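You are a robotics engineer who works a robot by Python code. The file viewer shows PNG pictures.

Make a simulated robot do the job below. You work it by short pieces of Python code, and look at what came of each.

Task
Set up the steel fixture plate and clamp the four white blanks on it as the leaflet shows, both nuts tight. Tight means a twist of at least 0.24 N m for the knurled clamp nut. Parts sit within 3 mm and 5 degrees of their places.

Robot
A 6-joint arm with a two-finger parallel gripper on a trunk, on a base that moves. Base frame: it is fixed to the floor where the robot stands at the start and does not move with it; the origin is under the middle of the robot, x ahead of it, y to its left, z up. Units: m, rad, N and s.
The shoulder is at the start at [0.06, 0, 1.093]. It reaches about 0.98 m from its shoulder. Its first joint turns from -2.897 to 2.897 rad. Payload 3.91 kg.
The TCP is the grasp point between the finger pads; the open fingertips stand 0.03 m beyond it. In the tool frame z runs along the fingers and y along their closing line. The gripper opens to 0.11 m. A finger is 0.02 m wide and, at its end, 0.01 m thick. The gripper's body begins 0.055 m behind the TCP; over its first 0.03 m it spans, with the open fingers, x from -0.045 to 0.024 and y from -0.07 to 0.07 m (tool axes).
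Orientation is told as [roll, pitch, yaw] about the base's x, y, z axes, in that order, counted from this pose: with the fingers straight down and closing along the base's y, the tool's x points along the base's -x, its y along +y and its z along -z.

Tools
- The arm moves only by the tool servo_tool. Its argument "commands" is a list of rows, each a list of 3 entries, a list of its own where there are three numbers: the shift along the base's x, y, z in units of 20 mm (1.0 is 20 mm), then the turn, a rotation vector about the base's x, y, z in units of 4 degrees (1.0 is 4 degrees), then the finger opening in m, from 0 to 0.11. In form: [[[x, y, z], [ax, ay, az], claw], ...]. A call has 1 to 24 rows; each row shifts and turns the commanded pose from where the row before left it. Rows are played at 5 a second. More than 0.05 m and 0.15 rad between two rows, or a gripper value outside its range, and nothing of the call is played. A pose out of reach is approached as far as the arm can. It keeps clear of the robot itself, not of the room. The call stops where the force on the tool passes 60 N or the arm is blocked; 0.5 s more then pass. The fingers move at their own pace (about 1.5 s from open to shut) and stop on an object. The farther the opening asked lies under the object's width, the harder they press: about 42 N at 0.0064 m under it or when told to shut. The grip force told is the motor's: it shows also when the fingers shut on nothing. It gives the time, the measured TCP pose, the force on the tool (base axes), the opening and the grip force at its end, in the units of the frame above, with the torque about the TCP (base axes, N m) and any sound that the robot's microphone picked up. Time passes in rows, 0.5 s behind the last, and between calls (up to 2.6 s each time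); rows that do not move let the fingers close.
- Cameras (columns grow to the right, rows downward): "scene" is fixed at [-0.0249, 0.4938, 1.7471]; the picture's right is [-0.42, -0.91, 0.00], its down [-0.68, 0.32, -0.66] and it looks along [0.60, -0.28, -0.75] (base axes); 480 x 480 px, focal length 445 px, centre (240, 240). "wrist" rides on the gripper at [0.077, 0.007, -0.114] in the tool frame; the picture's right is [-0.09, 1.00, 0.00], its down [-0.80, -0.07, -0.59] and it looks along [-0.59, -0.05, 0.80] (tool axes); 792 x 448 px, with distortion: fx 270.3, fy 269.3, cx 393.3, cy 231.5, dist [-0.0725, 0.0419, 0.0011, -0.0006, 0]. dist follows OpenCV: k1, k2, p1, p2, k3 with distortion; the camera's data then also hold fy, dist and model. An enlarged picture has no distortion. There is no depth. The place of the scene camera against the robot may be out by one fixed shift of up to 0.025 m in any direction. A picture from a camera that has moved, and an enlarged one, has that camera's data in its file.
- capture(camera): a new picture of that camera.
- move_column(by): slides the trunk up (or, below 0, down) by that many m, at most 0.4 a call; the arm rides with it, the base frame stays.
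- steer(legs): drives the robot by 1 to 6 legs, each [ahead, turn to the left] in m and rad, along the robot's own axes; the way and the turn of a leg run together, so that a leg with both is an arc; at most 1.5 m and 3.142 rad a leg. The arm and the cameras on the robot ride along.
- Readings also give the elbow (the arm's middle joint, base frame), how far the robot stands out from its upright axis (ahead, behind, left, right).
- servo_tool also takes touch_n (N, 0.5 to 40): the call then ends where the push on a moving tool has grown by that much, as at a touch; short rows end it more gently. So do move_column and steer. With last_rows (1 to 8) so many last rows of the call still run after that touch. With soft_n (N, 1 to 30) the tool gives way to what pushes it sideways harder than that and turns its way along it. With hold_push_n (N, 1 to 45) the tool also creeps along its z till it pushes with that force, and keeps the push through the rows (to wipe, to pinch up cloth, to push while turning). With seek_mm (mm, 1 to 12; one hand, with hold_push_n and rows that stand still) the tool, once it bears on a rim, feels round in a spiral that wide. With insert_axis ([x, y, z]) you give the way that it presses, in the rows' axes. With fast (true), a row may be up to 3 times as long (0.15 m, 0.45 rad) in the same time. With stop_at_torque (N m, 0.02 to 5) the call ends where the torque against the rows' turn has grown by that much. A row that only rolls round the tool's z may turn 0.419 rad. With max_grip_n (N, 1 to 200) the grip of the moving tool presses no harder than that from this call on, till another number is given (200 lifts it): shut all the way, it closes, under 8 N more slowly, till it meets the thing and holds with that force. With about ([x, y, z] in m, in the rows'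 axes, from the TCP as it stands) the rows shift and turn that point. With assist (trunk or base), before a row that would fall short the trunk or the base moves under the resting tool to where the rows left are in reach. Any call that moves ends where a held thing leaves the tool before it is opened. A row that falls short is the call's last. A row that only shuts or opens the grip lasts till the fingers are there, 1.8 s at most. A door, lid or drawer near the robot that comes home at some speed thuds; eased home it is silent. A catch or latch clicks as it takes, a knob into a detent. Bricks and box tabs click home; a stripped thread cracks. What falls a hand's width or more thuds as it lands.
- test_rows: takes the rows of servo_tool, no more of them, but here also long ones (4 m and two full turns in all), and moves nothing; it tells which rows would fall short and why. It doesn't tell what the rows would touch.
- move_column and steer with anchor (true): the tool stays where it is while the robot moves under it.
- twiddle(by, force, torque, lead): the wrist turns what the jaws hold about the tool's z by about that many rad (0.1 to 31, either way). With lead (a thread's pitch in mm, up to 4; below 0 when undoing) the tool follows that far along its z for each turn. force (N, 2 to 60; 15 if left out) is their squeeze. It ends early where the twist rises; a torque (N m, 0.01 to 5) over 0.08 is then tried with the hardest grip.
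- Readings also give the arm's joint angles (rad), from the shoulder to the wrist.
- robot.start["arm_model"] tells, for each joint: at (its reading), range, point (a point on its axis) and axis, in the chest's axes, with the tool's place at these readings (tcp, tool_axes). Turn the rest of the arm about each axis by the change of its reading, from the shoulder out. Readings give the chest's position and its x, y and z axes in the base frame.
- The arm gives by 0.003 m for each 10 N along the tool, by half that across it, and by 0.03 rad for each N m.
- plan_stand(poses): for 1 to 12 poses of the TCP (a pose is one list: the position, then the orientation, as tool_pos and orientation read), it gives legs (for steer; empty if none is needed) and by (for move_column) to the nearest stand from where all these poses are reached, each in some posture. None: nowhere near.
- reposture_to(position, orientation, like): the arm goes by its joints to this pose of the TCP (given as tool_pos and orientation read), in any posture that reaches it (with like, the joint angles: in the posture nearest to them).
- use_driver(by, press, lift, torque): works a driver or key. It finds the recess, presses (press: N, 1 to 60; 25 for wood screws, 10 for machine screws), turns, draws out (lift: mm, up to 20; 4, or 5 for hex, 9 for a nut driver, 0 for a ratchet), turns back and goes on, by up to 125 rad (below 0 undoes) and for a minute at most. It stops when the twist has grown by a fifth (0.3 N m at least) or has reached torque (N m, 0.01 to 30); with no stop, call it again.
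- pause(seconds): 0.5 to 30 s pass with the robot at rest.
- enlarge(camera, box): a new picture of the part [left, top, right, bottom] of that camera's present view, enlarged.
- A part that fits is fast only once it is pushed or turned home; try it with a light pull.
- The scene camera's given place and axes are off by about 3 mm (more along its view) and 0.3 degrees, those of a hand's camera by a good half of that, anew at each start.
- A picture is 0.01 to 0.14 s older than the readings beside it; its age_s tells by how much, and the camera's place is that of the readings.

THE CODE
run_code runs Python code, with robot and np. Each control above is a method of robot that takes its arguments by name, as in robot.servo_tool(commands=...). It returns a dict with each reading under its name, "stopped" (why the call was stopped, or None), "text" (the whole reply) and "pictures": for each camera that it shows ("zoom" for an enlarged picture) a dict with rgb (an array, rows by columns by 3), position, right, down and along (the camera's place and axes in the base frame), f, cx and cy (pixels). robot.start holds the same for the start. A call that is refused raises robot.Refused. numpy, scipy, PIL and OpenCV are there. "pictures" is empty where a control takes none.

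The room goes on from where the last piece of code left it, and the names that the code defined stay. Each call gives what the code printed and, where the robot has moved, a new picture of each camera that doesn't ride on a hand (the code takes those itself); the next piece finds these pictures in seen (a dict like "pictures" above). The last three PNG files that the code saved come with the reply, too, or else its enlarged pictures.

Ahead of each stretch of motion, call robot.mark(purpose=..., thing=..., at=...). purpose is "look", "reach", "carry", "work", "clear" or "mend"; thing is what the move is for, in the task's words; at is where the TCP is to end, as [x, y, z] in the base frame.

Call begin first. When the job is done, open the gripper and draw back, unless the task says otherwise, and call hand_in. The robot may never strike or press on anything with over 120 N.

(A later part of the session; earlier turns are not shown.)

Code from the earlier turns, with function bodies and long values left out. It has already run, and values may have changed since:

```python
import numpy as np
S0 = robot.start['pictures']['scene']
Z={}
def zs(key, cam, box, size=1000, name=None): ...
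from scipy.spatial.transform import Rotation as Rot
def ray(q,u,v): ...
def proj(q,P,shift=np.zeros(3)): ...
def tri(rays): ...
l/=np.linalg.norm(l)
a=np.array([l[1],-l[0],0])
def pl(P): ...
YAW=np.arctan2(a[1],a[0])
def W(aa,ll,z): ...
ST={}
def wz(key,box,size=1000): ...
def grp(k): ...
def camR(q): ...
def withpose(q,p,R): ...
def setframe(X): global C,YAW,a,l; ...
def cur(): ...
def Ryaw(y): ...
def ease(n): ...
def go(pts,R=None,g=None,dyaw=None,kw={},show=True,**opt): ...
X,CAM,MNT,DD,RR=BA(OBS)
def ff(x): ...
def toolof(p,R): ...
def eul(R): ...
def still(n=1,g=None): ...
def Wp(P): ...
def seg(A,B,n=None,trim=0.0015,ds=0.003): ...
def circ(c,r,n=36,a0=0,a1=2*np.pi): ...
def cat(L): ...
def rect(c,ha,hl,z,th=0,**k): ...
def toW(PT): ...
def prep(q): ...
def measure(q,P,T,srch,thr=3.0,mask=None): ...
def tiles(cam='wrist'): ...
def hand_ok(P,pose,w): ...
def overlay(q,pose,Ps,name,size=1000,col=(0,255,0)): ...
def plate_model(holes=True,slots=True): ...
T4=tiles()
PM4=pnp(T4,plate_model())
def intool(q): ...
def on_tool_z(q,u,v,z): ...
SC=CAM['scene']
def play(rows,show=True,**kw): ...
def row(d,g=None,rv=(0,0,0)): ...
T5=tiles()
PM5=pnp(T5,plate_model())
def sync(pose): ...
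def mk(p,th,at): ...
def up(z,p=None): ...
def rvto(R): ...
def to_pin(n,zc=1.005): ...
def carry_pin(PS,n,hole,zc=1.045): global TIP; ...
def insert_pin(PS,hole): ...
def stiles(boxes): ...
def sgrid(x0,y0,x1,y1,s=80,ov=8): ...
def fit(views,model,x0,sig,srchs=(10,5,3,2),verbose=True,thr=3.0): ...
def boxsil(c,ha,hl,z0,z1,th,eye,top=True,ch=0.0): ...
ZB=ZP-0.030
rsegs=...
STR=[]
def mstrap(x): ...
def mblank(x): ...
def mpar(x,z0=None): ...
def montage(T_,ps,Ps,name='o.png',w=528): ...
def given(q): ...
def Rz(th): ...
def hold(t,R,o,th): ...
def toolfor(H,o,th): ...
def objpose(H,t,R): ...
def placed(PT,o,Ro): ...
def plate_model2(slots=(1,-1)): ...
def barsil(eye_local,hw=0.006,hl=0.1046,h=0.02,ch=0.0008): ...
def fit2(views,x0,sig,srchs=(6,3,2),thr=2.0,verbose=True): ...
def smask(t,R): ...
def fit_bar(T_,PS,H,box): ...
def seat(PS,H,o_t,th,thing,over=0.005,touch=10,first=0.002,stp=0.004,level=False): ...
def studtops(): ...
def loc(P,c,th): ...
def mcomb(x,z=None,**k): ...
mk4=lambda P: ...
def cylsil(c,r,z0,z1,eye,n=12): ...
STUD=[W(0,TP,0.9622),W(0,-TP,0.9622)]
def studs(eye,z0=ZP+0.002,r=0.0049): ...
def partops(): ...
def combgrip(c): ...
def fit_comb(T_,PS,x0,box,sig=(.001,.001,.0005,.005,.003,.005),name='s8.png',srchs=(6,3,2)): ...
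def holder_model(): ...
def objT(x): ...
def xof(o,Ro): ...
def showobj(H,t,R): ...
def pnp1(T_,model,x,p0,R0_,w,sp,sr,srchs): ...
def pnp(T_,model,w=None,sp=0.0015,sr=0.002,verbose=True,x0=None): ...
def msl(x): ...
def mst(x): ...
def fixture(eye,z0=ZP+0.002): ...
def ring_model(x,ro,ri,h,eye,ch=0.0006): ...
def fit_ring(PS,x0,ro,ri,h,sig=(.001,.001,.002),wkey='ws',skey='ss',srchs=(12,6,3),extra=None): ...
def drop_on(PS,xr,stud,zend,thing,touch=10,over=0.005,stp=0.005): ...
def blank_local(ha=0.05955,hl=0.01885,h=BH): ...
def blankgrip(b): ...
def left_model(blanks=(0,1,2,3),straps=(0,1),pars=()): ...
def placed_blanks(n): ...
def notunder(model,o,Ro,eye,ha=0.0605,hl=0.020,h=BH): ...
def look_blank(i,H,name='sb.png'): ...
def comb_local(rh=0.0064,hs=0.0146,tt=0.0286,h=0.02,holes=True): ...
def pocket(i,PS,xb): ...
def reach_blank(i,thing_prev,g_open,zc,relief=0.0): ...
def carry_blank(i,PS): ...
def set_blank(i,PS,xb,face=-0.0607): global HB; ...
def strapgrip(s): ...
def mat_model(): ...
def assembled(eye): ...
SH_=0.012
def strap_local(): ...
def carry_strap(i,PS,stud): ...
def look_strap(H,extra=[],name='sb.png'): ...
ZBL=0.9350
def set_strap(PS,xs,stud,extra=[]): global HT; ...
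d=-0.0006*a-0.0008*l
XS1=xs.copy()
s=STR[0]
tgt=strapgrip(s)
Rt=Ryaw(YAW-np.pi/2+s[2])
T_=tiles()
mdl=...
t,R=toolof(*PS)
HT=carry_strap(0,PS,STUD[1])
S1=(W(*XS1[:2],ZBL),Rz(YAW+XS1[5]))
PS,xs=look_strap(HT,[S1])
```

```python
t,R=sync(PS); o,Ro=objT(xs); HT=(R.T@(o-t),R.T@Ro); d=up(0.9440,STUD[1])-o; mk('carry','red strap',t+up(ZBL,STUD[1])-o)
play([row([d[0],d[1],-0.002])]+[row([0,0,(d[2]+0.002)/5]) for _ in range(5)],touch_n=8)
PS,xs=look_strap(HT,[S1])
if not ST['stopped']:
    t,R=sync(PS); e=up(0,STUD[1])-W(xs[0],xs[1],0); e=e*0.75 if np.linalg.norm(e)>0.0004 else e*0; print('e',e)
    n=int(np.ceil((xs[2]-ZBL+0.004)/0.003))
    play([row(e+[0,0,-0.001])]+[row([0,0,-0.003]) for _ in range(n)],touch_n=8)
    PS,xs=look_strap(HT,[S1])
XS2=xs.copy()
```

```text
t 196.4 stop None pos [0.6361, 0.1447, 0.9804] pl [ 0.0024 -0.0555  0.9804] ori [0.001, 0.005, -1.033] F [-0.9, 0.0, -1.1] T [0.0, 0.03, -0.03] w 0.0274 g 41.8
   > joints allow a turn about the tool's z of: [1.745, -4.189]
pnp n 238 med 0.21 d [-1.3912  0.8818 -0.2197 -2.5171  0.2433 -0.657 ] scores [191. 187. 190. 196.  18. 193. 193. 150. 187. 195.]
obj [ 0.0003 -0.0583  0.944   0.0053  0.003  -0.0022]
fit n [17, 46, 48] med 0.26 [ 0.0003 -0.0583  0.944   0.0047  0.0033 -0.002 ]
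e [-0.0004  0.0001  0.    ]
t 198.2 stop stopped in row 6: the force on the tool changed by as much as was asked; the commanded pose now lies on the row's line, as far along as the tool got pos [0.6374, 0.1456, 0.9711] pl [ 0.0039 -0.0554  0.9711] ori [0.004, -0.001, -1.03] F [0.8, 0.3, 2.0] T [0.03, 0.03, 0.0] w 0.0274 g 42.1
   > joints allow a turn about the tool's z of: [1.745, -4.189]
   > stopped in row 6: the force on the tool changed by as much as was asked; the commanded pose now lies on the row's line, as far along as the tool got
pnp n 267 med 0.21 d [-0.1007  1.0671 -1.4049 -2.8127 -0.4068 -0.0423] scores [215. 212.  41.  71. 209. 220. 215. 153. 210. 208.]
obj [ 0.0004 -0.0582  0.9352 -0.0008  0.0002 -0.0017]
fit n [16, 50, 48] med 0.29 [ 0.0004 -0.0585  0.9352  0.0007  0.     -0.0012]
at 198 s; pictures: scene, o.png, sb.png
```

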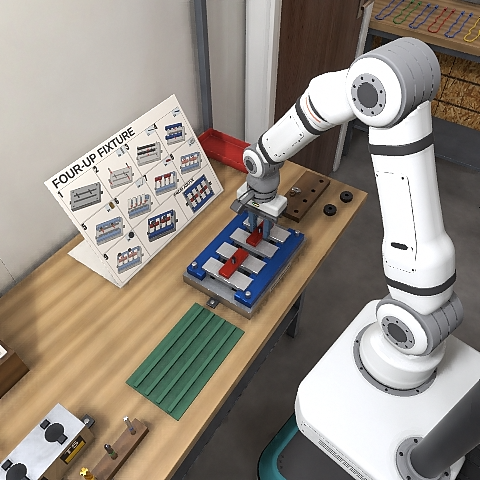

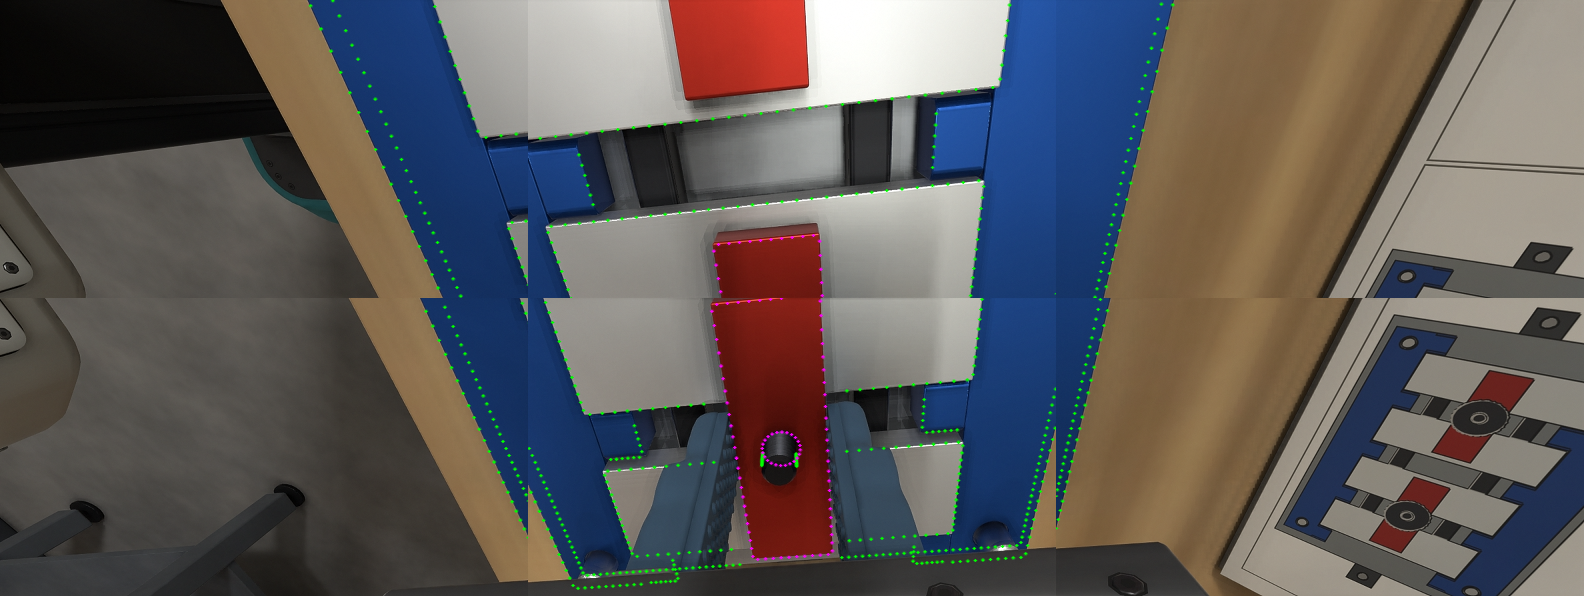

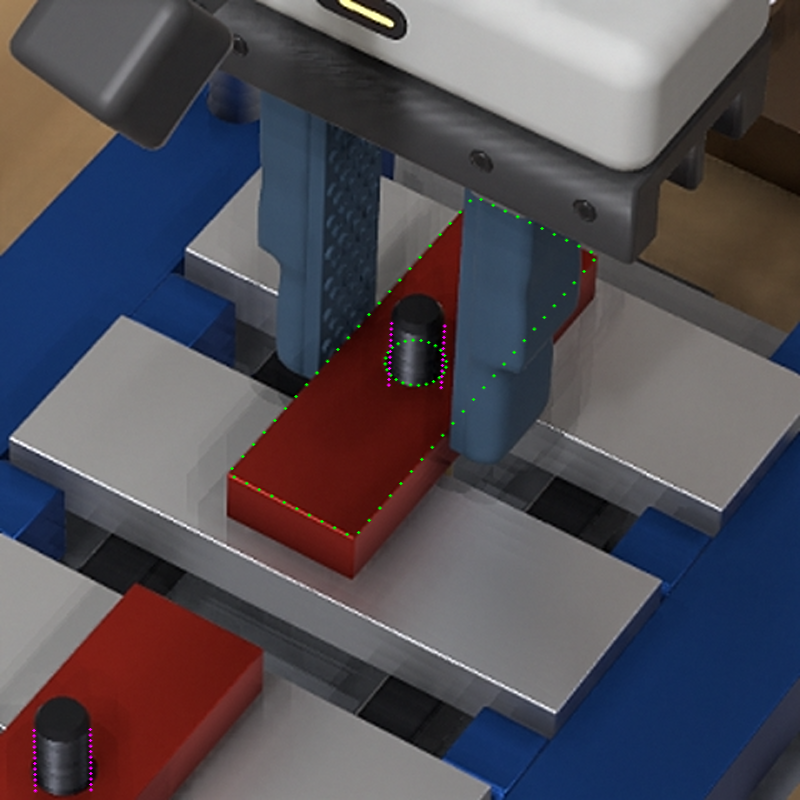

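```python
zs('s20','scene',[272,178,312,218],1000)
VW=[(Z['s20'],SC)]+[(q,PM4) for q in (T4[0],T4[3])]+[(q,PM5) for q in (T5[0],T5[3])]+[(Z['w1d'],CAM[grp('w1a')]),(Z['w2d'],CAM[grp('w2a')]),(Z['w2a'],CAM[grp('w2a')])]
def mhold(x): return toW(cat([seg(A,B,30) for A,B in rsegs(np.array([x[0],x[1],0,x[2],x[3],x[4]]))]))
xh=fit(VW+[(Z['s0b'],SC),(Z['s12'],SC)],mhold,[0.0007,-0.290,0.0399,0.095,0.8985],[.001,.001,.001,.001,.002],srchs=(6,3,2))
ZH=xh[4]
def wpose(x): return W(x[0],x[1],x[2]),Rz(YAW)@Rot.from_rotvec([x[3],x[4],0]).as_matrix()
def mwash(x): return placed(cat([circ((0,0,0),x[5],40),circ((0,0,0),x[6],24)]),*wpose(x))
q=withpose(Z['s20'],*SC); q4=withpose(Z['w1d'],*CAM[grp('w1a')])
c=tri([ray(withpose(Z['s0b'],*SC),206,366),ray(q4,516,416)])[0]; print(pl(c))
w2=fit(VW[:-1],mwash,list(pl(c))+[0.45,0,0.0118,0.0058],[.001,.001,.001,.1,.1,.001,.001],srchs=(8,5,3,2))
w1=fit(VW,mwash,[0.0221,-0.2145,0.912,0,0,0.0118,0.0058],[.001,.001,.002,.02,.02,.001,.001],srchs=(8,5,3,2))
def wfull(x,th=0.004): return placed(cat([circ((0,0,-th),x[5]+0.0006,40)]),*wpose(x))
overlay(Z['s20'],SC,[mwash(w1)[0],mwash(w2)[0],np.vstack([wfull(w1)[0],wfull(w2)[0]]),mhold(xh)[0]],'o.png')
overlay(T5[0],PM5,[mwash(w1)[0],mwash(w2)[0],np.vstack([wfull(w1)[0],wfull(w2)[0]]),mhold(xh)[0]],'o2.png',1400)
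overlay(Z['w1d'],CAM[grp('w1a')],[mwash(w1)[0],mwash(w2)[0],np.vstack([wfull(w1)[0],wfull(w2)[0]]),mhold(xh)[0]],'o3.png',1400);
```

```text
fit n 267 med 0.19 [-0.     -0.2891  0.0398  0.0949  0.8987]
[ 0.0197 -0.2846  0.9067]
fit n 178 med 0.36 [ 0.0194 -0.2838  0.9074  0.3854 -0.1081  0.0127  0.0053]
fit n 160 med 0.45 [ 0.0221 -0.2144  0.9117 -0.0131  0.0241  0.0127  0.0055]
at 198 s; pictures: o.png, o2.png, o3.png
```

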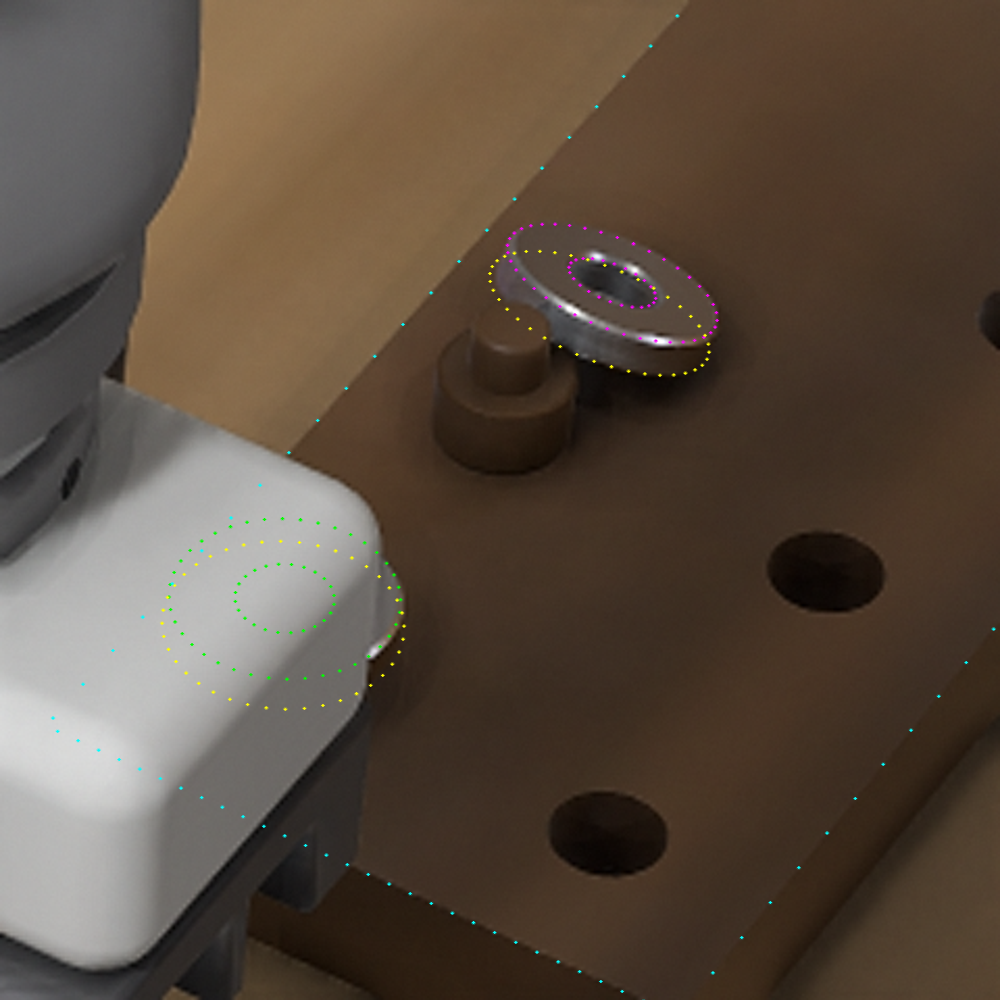

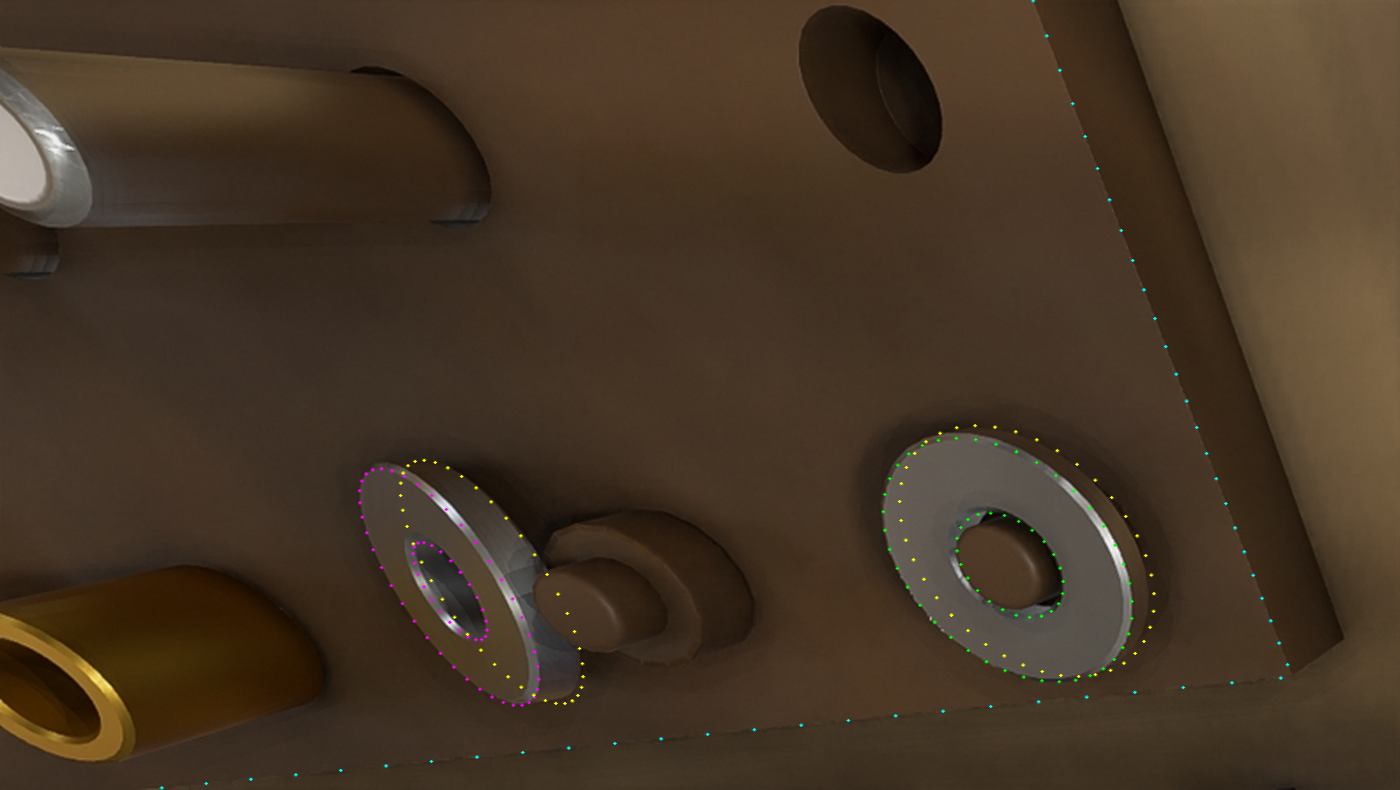

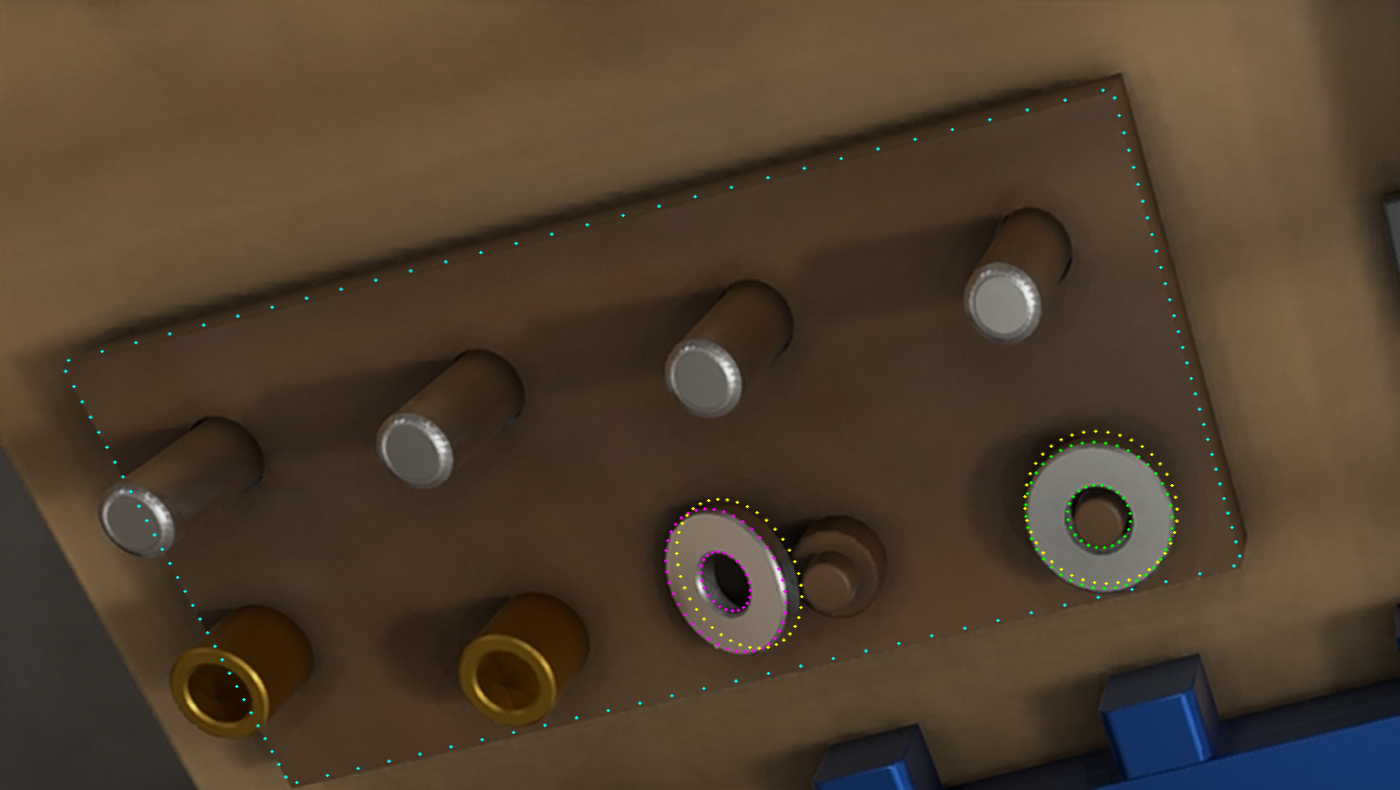

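```python
def holder_model():
    return cat([toW(rect((xh[0],xh[1]),xh[2],xh[3],ZH))]+[circ(W(-0.0198,-0.2142-0.04985*k,ZH),0.0064,20) for k in range(4)])
w1[3:5]=0
sync(PS)
mk('clear','red strap',up(0.99))
play(still(1,0.037),show=False)
WT=0.004
tgt=W(w1[0],w1[1],w1[2]-WT-0.0008+0.03); Rt=Ryaw(YAW-np.pi/2); mk('reach','washer',tgt)
go([up(1.015),up(1.01,tgt),tgt+[0,0,0.010]],R=Rt,step=0.028,rad=0.02,rot_span=(0.16,0.9))
T_=tiles(); mdl=cat([holder_model(),mwash(w1),mwash(w2)]); PS=pnp(T_,mdl); t,R=toolof(*PS); print(pl(t),eul(R)-[0,0,YAW-np.pi/2],'tgt in tool',R.T@(tgt-t))
montage(T_,PS,mdl[0]); q=wz('ws',[326,150,458,250]); overlay(q,PS,mdl[0],'ws.png'); T21=T_; PS21=PS
zs('ss','scene',[200,205,290,295]);
```

```text
t 201.1 stop None pos [0.7353, 0.0232, 0.9452] pl [ 0.0248 -0.2107  0.9452] ori [-0.001, 0.003, -1.028] F [-0.8, 0.7, -0.2] T [0.01, 0.01, 0.02] w 0.0373 g 0.1
   > joints allow a turn about the tool's z of: [1.92, -4.014]
pnp n 107 med 0.23 d [ 0.4592 -0.0974 -0.4521  0.2061  0.547  -0.1311] scores [76. 76. 83. 79. 82. 72. 73. 79. 81. 81.]
[ 0.0222 -0.214   0.9441] [-0.0016  0.0055 -0.0048] tgt in tool [-0.0004 -0.      0.0072]
at 201 s; pictures: scene, o.png, ws.png, ss.png
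```

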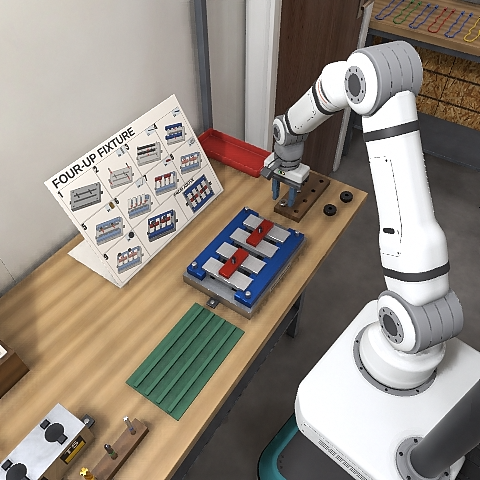

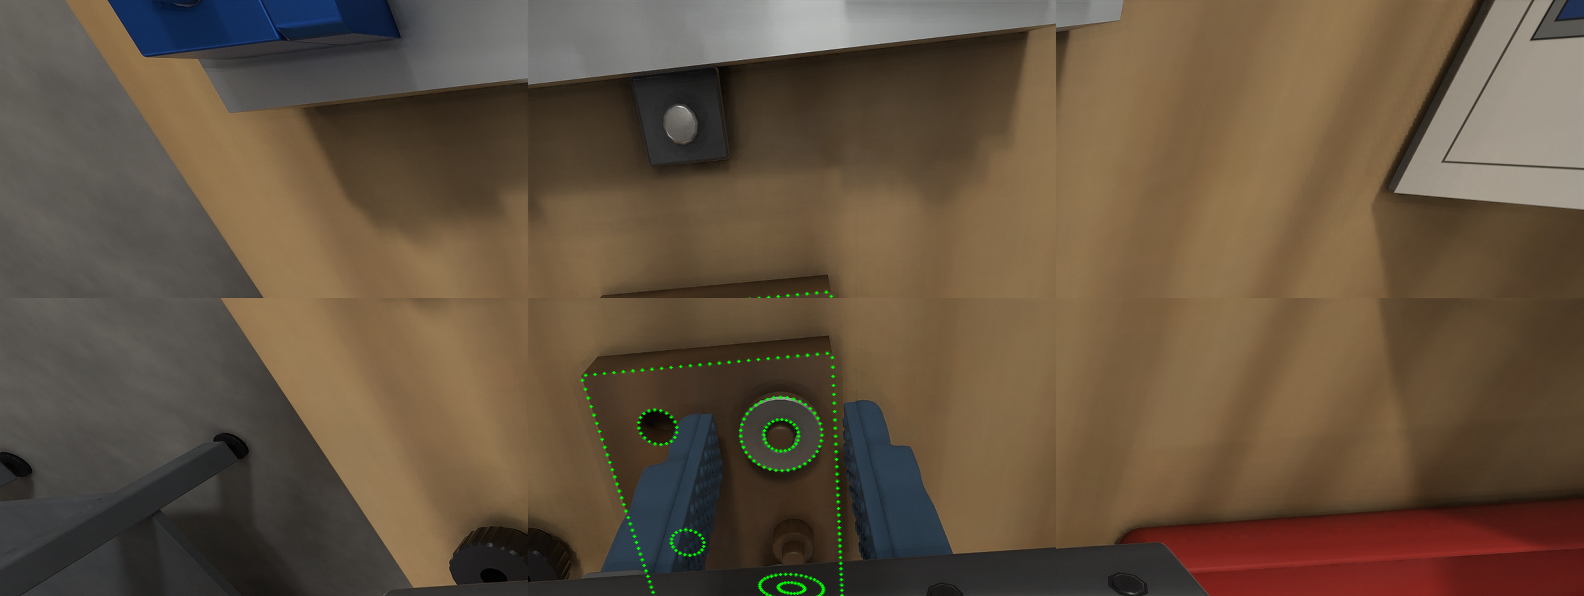

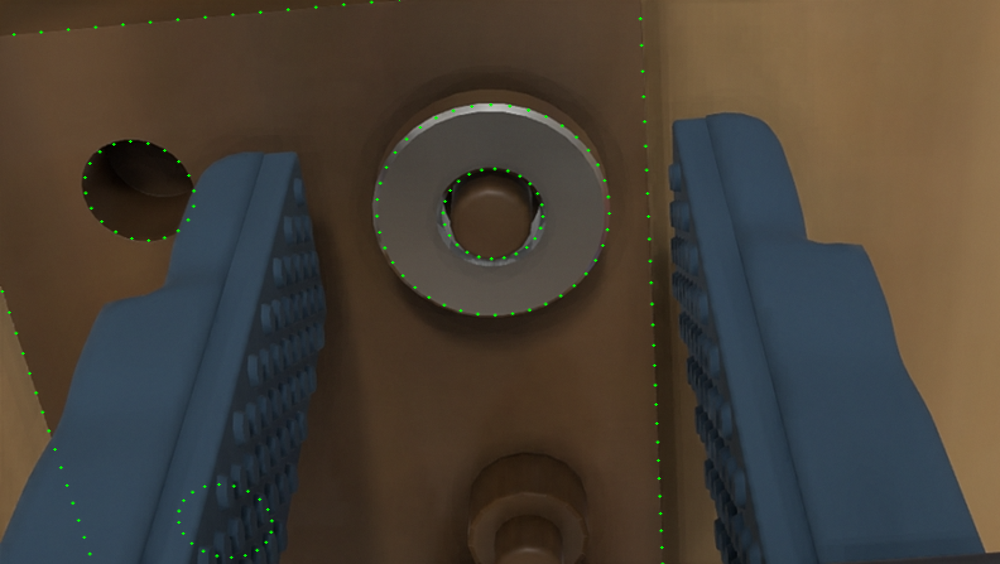

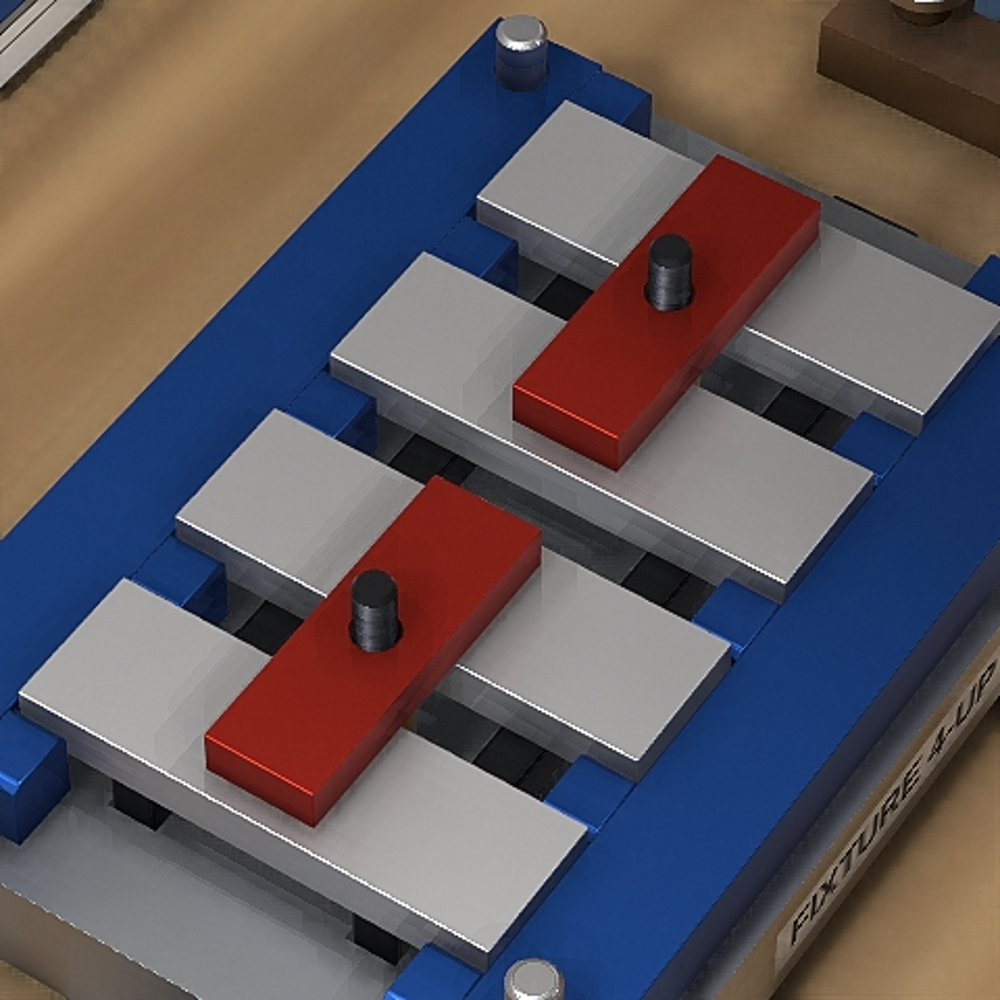

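```python
t,R=toolof(*PS); w=ST['gripper_width']
def fingers(t,R,w):
    L=[]
    for s in (1,-1):
        for y in (w/2+0.001,w/2+0.0105): L.append(seg((-0.01,s*y,0.03),(0.01,s*y,0.03),10,trim=0))
        for x in (-0.01,0.01): L.append(seg((x,s*(w/2+0.001),0.03),(x,s*(w/2+0.001),0.012),8,trim=0))
    return t+cat(L)[0]@R.T
q=zs('sf','scene',[265,180,305,220]); overlay(q,SC,[fingers(t,R,w),mwash(w1)[0],wfull(w1)[0]],'sf.png');
```

```text
at 201 s; pictures: sf.png
```

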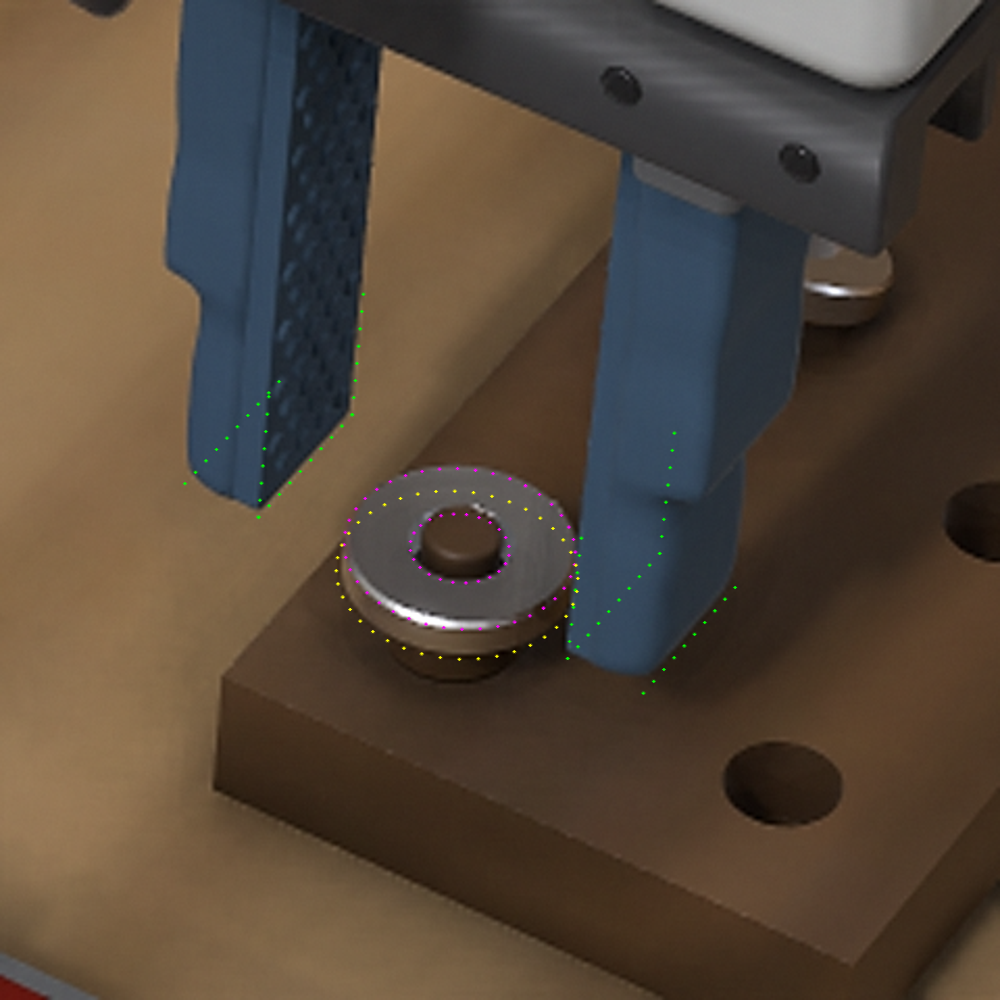

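```python
t,R=sync(PS); d=tgt-t; mk('reach','washer',tgt)
play([row(d*0.6),row(d*0.4),row([0,0,0]),row([0,0,0],0.0)])
q=wz('ws0',[326,150,458,250])
tgt=up(0.9627+0.005+0.0285,STUD[0]); mk('carry','washer',tgt)
go([up(1.012),up(1.012,tgt),tgt],R=Ryaw(YAW-np.pi/2),step=0.03,rad=0.022,rot_span=(0.25,0.8))
S2=(W(*XS2[:2],ZBL),Rz(YAW+XS2[5]))
def withstraps(eye):
    m=assembled(eye)
    for oo in (S1,S2): m=notunder(m,*oo,eye,0.014,0.043,SH_)
    return cat([m]+[placed(cat([seg(A,B,24 if i%2 else 10) for i,(A,B) in enumerate(rsegs(np.array([0,0,0,0.0138,0.0426,SH_+0.0003])))]),*oo) for oo in (S1,S2)])
def washer_local(eye_l,ro=0.0129,ri=0.0058,th=0.004):
    e=np.arctan2(eye_l[1],eye_l[0])
    return cat([circ((0,0,th),ri,28),circ((0,0,th-0.0004),ro,30,e+np.pi/2,e+3*np.pi/2),circ((0,0,0.0004),ro,30,e-np.pi/2,e+np.pi/2)])
def look_washer(H,sig=(.001,.001,.001,.02,.01,1e-4)):
    T_=tiles(); eye=given(T_[0])[0]; t,R=toolof(*given(T_[0])); o,Ro=objpose(H,t,R)
    mdl=notunder(withstraps(eye),o,Ro,eye,0.013,0.013,0.004)
    ps=pnp(T_,mdl); t,R=toolof(*ps); o,Ro=showobj(H,t,R); x0=xof(o,Ro)
    uv=proj(withpose(S0,*SC),o); box=[int(uv[0])-20,int(uv[1])-20,int(uv[0])+20,int(uv[1])+20]
    qs=zs('sw','scene',box,600); qw=wz('ww',[326,150,458,225],792)
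    views=[(qw,ps,washer_local(Ro.T@(ps[0]-o)),lambda P:hand_ok(P,ps,ST['gripper_width']+0.002)),(qs,SC,washer_local(Ro.T@(SC[0]-o)),smask(t,R))]
    x=fit2(views,x0,sig,srchs=(10,5,3))
    overlay(qw,ps,[placed(views[0][2],*objT(x))[0],mdl[0]],'ww.png'); overlay(qs,SC,[placed(views[1][2],*objT(x))[0],studs(SC[0],0.948)[0]],'sw.png',800)
    print('in tool',R.T@(W(*x[:3])-t))
    return ps,x
HW=(np.array([0,0,0.0285]),Ryaw(YAW-np.pi/2).T@Rz(YAW))
PS,xw=look_washer(HW)
```

```text
t 202.4 stop None pos [0.7359, 0.0214, 0.9384] pl [ 0.0244 -0.2125  0.9384] ori [-0.001, 0.005, -1.028] F [0.7, -0.3, 0.1] T [0.01, 0.0, 0.0] w 0.0248 g 42.4
   > mean force: [-0.05, -0.09, -0.12]
   > joints allow a turn about the tool's z of: [1.92, -4.014]
t 205.3 stop None pos [0.5762, 0.2436, 0.9966] pl [0.002  0.0602 0.9966] ori [0.001, -0.003, -1.022] F [0.1, -0.4, -0.1] T [-0.02, 0.0, 0.0] w 0.0248 g 42.3
   > joints allow a turn about the tool's z of: [1.396, -4.538]
pnp n 339 med 0.18 d [ 1.1407  0.7497 -1.197   0.6458  1.6121 -1.2416] scores [259. 256. 254. 265. 258. 221. 247. 171. 251. 252.]
obj [-0.0008  0.0562  0.968   0.      0.0026  0.0051]
fit n [50, 25] med 0.5 [-0.0007  0.0566  0.9674  0.0241  0.0062  0.0051]
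in tool [0.0004 0.0001 0.029 ]
at 205 s; pictures: scene, ws0.png, ww.png, sw.png
```

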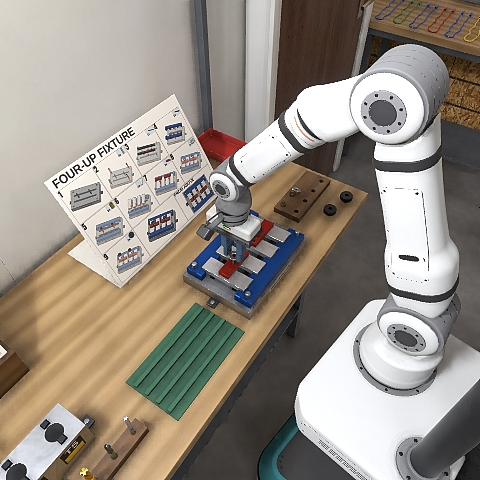

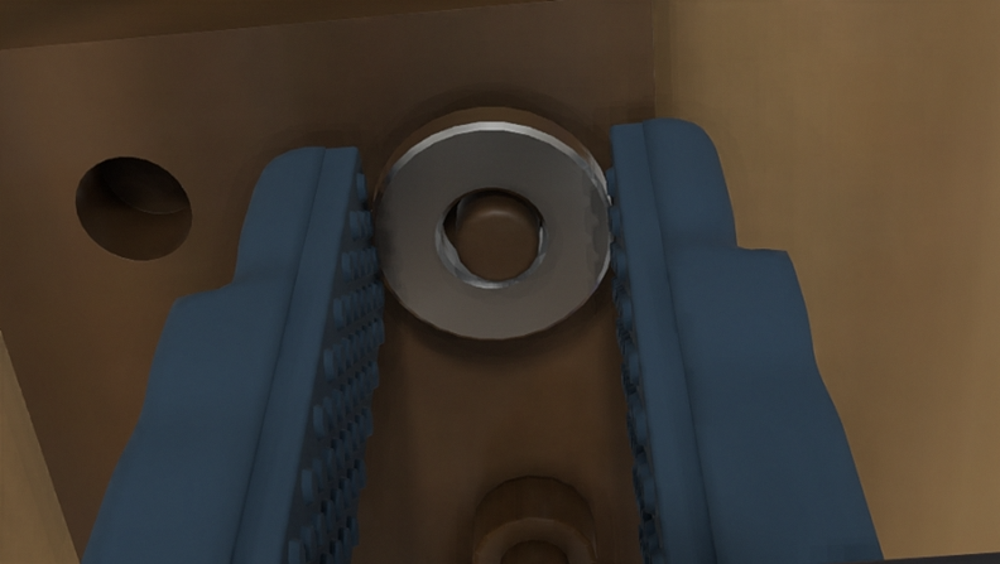

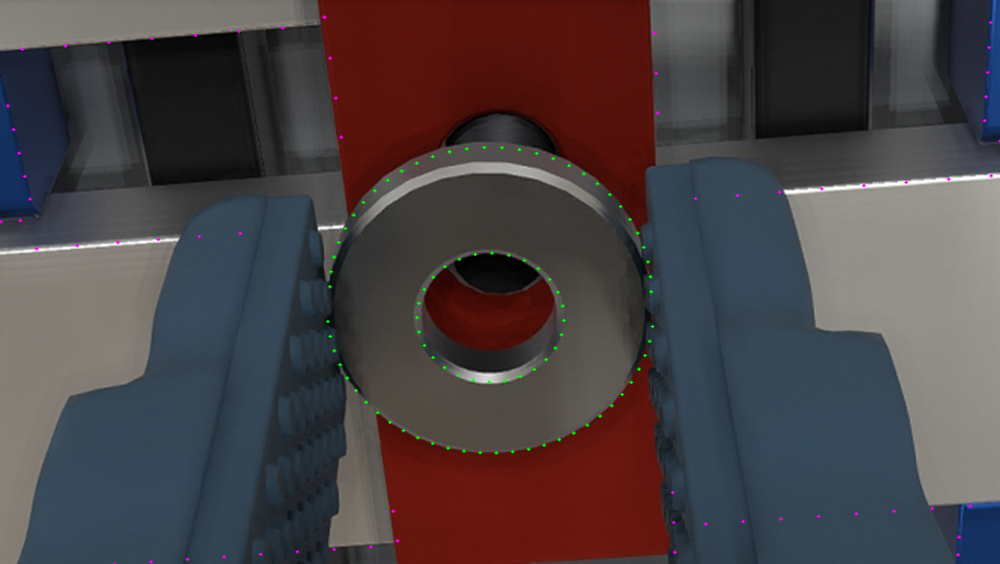

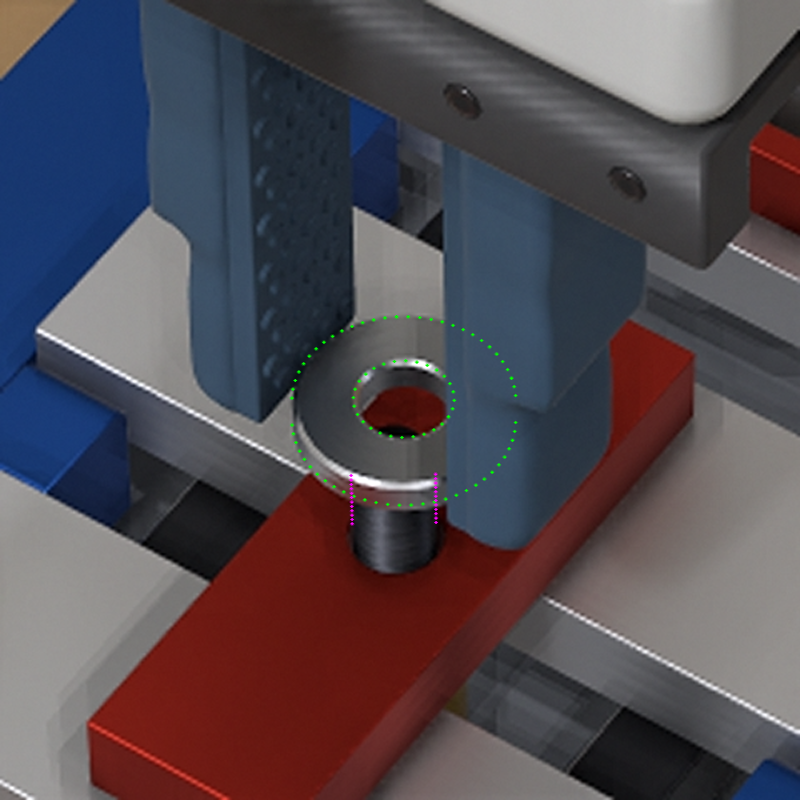

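```python
ZST=0.9473
t,R=toolof(*PS); o,Ro=objT(xw); HW=(R.T@(o-t),R.T@Rz(YAW))
xw[1]+=0.0001
r=drop_on(PS,xw,STUD[0],ZST,'washer',touch=4,over=0.003,stp=0.003)
PS,xw=look_washer(HW)
```

```text
d [-0.      0.0014 -0.0201]
t 207.6 stop stopped in row 9: the force on the tool changed by as much as was asked; the commanded pose now lies on the row's line, as far along as the tool got pos [0.5766, 0.245, 0.978] pl [0.003  0.0612 0.978 ] ori [0.001, -0.003, -1.022] F [1.1, -0.7, 2.1] T [0.0, 0.0, 0.0] w 0.0248 g 41.7
   > joints allow a turn about the tool's z of: [1.396, -4.538]
   > stopped in row 9: the force on the tool changed by as much as was asked; the commanded pose now lies on the row's line, as far along as the tool got
pnp n 325 med 0.19 d [ 0.248  -0.6039  0.7521  1.2715  0.0315  0.9267] scores [255. 249.  22. 264. 255. 252. 142. 254. 257. 249.]
obj [ 0.      0.0586  0.9482 -0.0002 -0.002   0.0001]
fit n [59, 31] med 0.42 [-0.0001  0.0587  0.9479 -0.0041 -0.0019  0.0001]
in tool [0.0005 0.     0.0293]
at 208 s; pictures: scene, ww.png, sw.png
```

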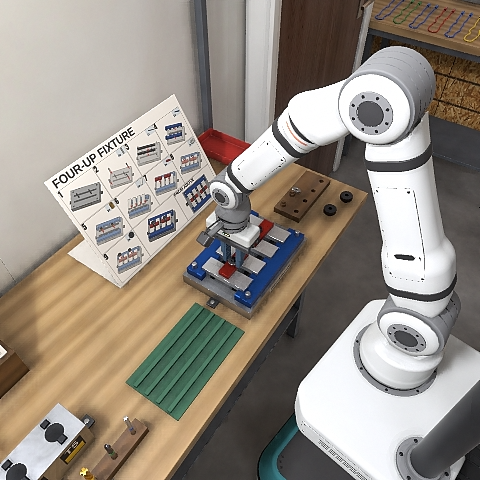

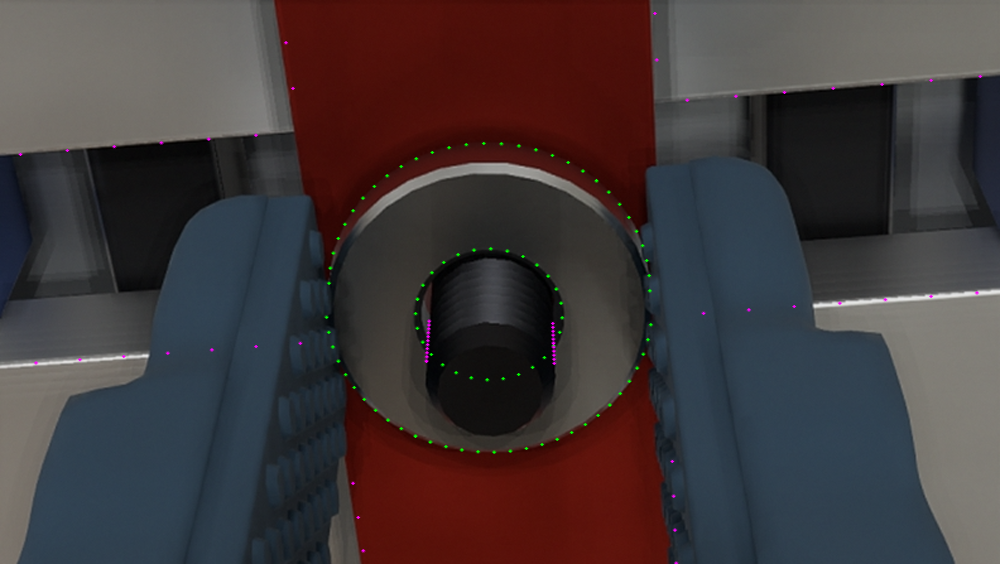

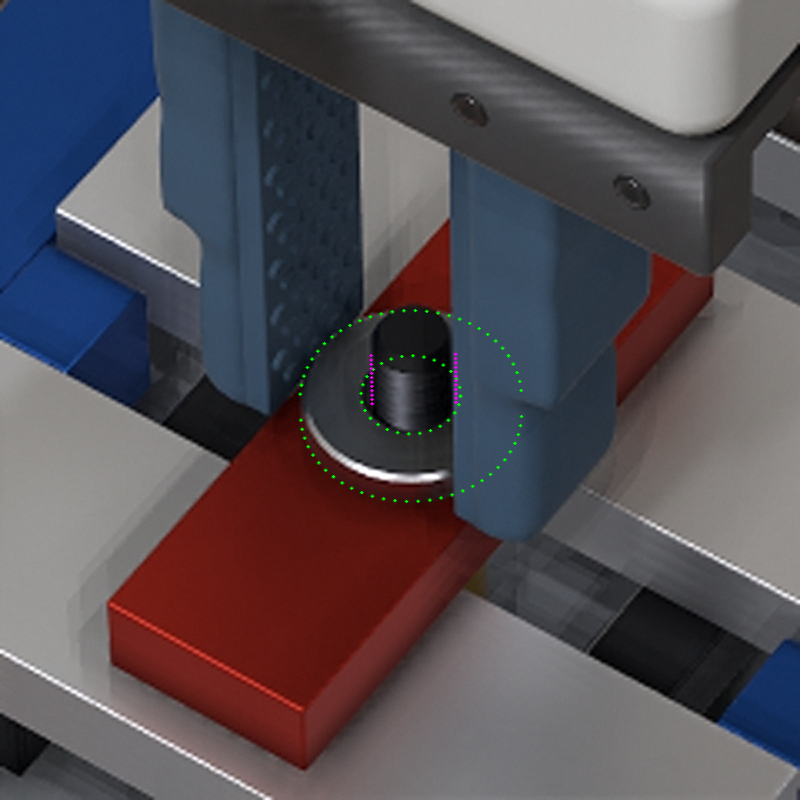

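```python
def w2grip(w):
    c,Rw=wpose(w); n=Rw[:,2]; h=np.cross(n,[0,0,1.]); h/=np.linalg.norm(h); h*=np.sign(h@a)
    Rt=np.c_[np.cross(h,-n),h,-n]
    return c+(0.030-0.0049)*n+0.0025*Rt[:,0],Rt,n
tgt,Rt,n=w2grip(w2); print(pl(tgt),eul(Rt),Rt[:,0]@l)
tips=[tgt+Rt@[sx*0.01,sy*0.0185,0.0292] for sx in(1,-1) for sy in (1,-1)]; print([pl(p) for p in tips],ZH)
sync(PS)
mk('clear','washer',up(0.995))
play([row([0,0,0.0006],0.037)]+still(1,0.037),show=False)
mk('reach','washer',tgt)
pre=tgt+0.011*n
go([up(1.017),up(1.012,tgt+0.05*n),tgt+0.05*n,pre],R=Rt,step=0.028,rad=0.02,rot_span=(0.25,0.85))
T_=tiles(); mdl=cat([holder_model(),mwash(w2)]); PS=pnp(T_,mdl); t,R=toolof(*PS); print(pl(t),Rot.from_matrix(R.T@Rt).as_rotvec(),'tgt in tool',R.T@(tgt-t))
montage(T_,PS,mdl[0]); q=wz('ws',[326,150,458,250]); overlay(q,PS,mdl[0],'ws.png')
q=zs('sf','scene',[275,170,315,210]); overlay(q,SC,[fingers(t,R,ST['gripper_width']),mwash(w2)[0],wfull(w2)[0]],'sf.png');
```

```text
[ 0.0173 -0.291   0.9315] [ 0.      0.4003 -1.3031] 0.8867271400434774
[array([ 0.0407, -0.2762,  0.9085]), array([ 0.0051, -0.2662,  0.9085]), array([ 0.0357, -0.2939,  0.9007]), array([ 0.0001, -0.2839,  0.9007])] 0.8987198260191124
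t 212.5 stop None pos [0.7703, -0.0498, 0.9431] pl [ 0.0172 -0.2913  0.9431] ori [-0.001, 0.398, -1.304] F [-0.7, 0.0, -0.4] T [0.01, -0.01, 0.0] w 0.0367 g 0.1
   > joints allow a turn about the tool's z of: [2.094, -3.665]
pnp n 153 med 0.16 d [-1.7502  1.194  -0.0492  1.4245  0.619  -0.8631] scores [113. 112. 120. 117.  12. 112. 108.  71. 119. 122.]
[ 0.0159 -0.2932  0.942 ] [ 0.0001 -0.001  -0.0032] tgt in tool [-0.0018  0.0008  0.0106]
at 212 s; pictures: scene, o.png, ws.png, sf.png
```

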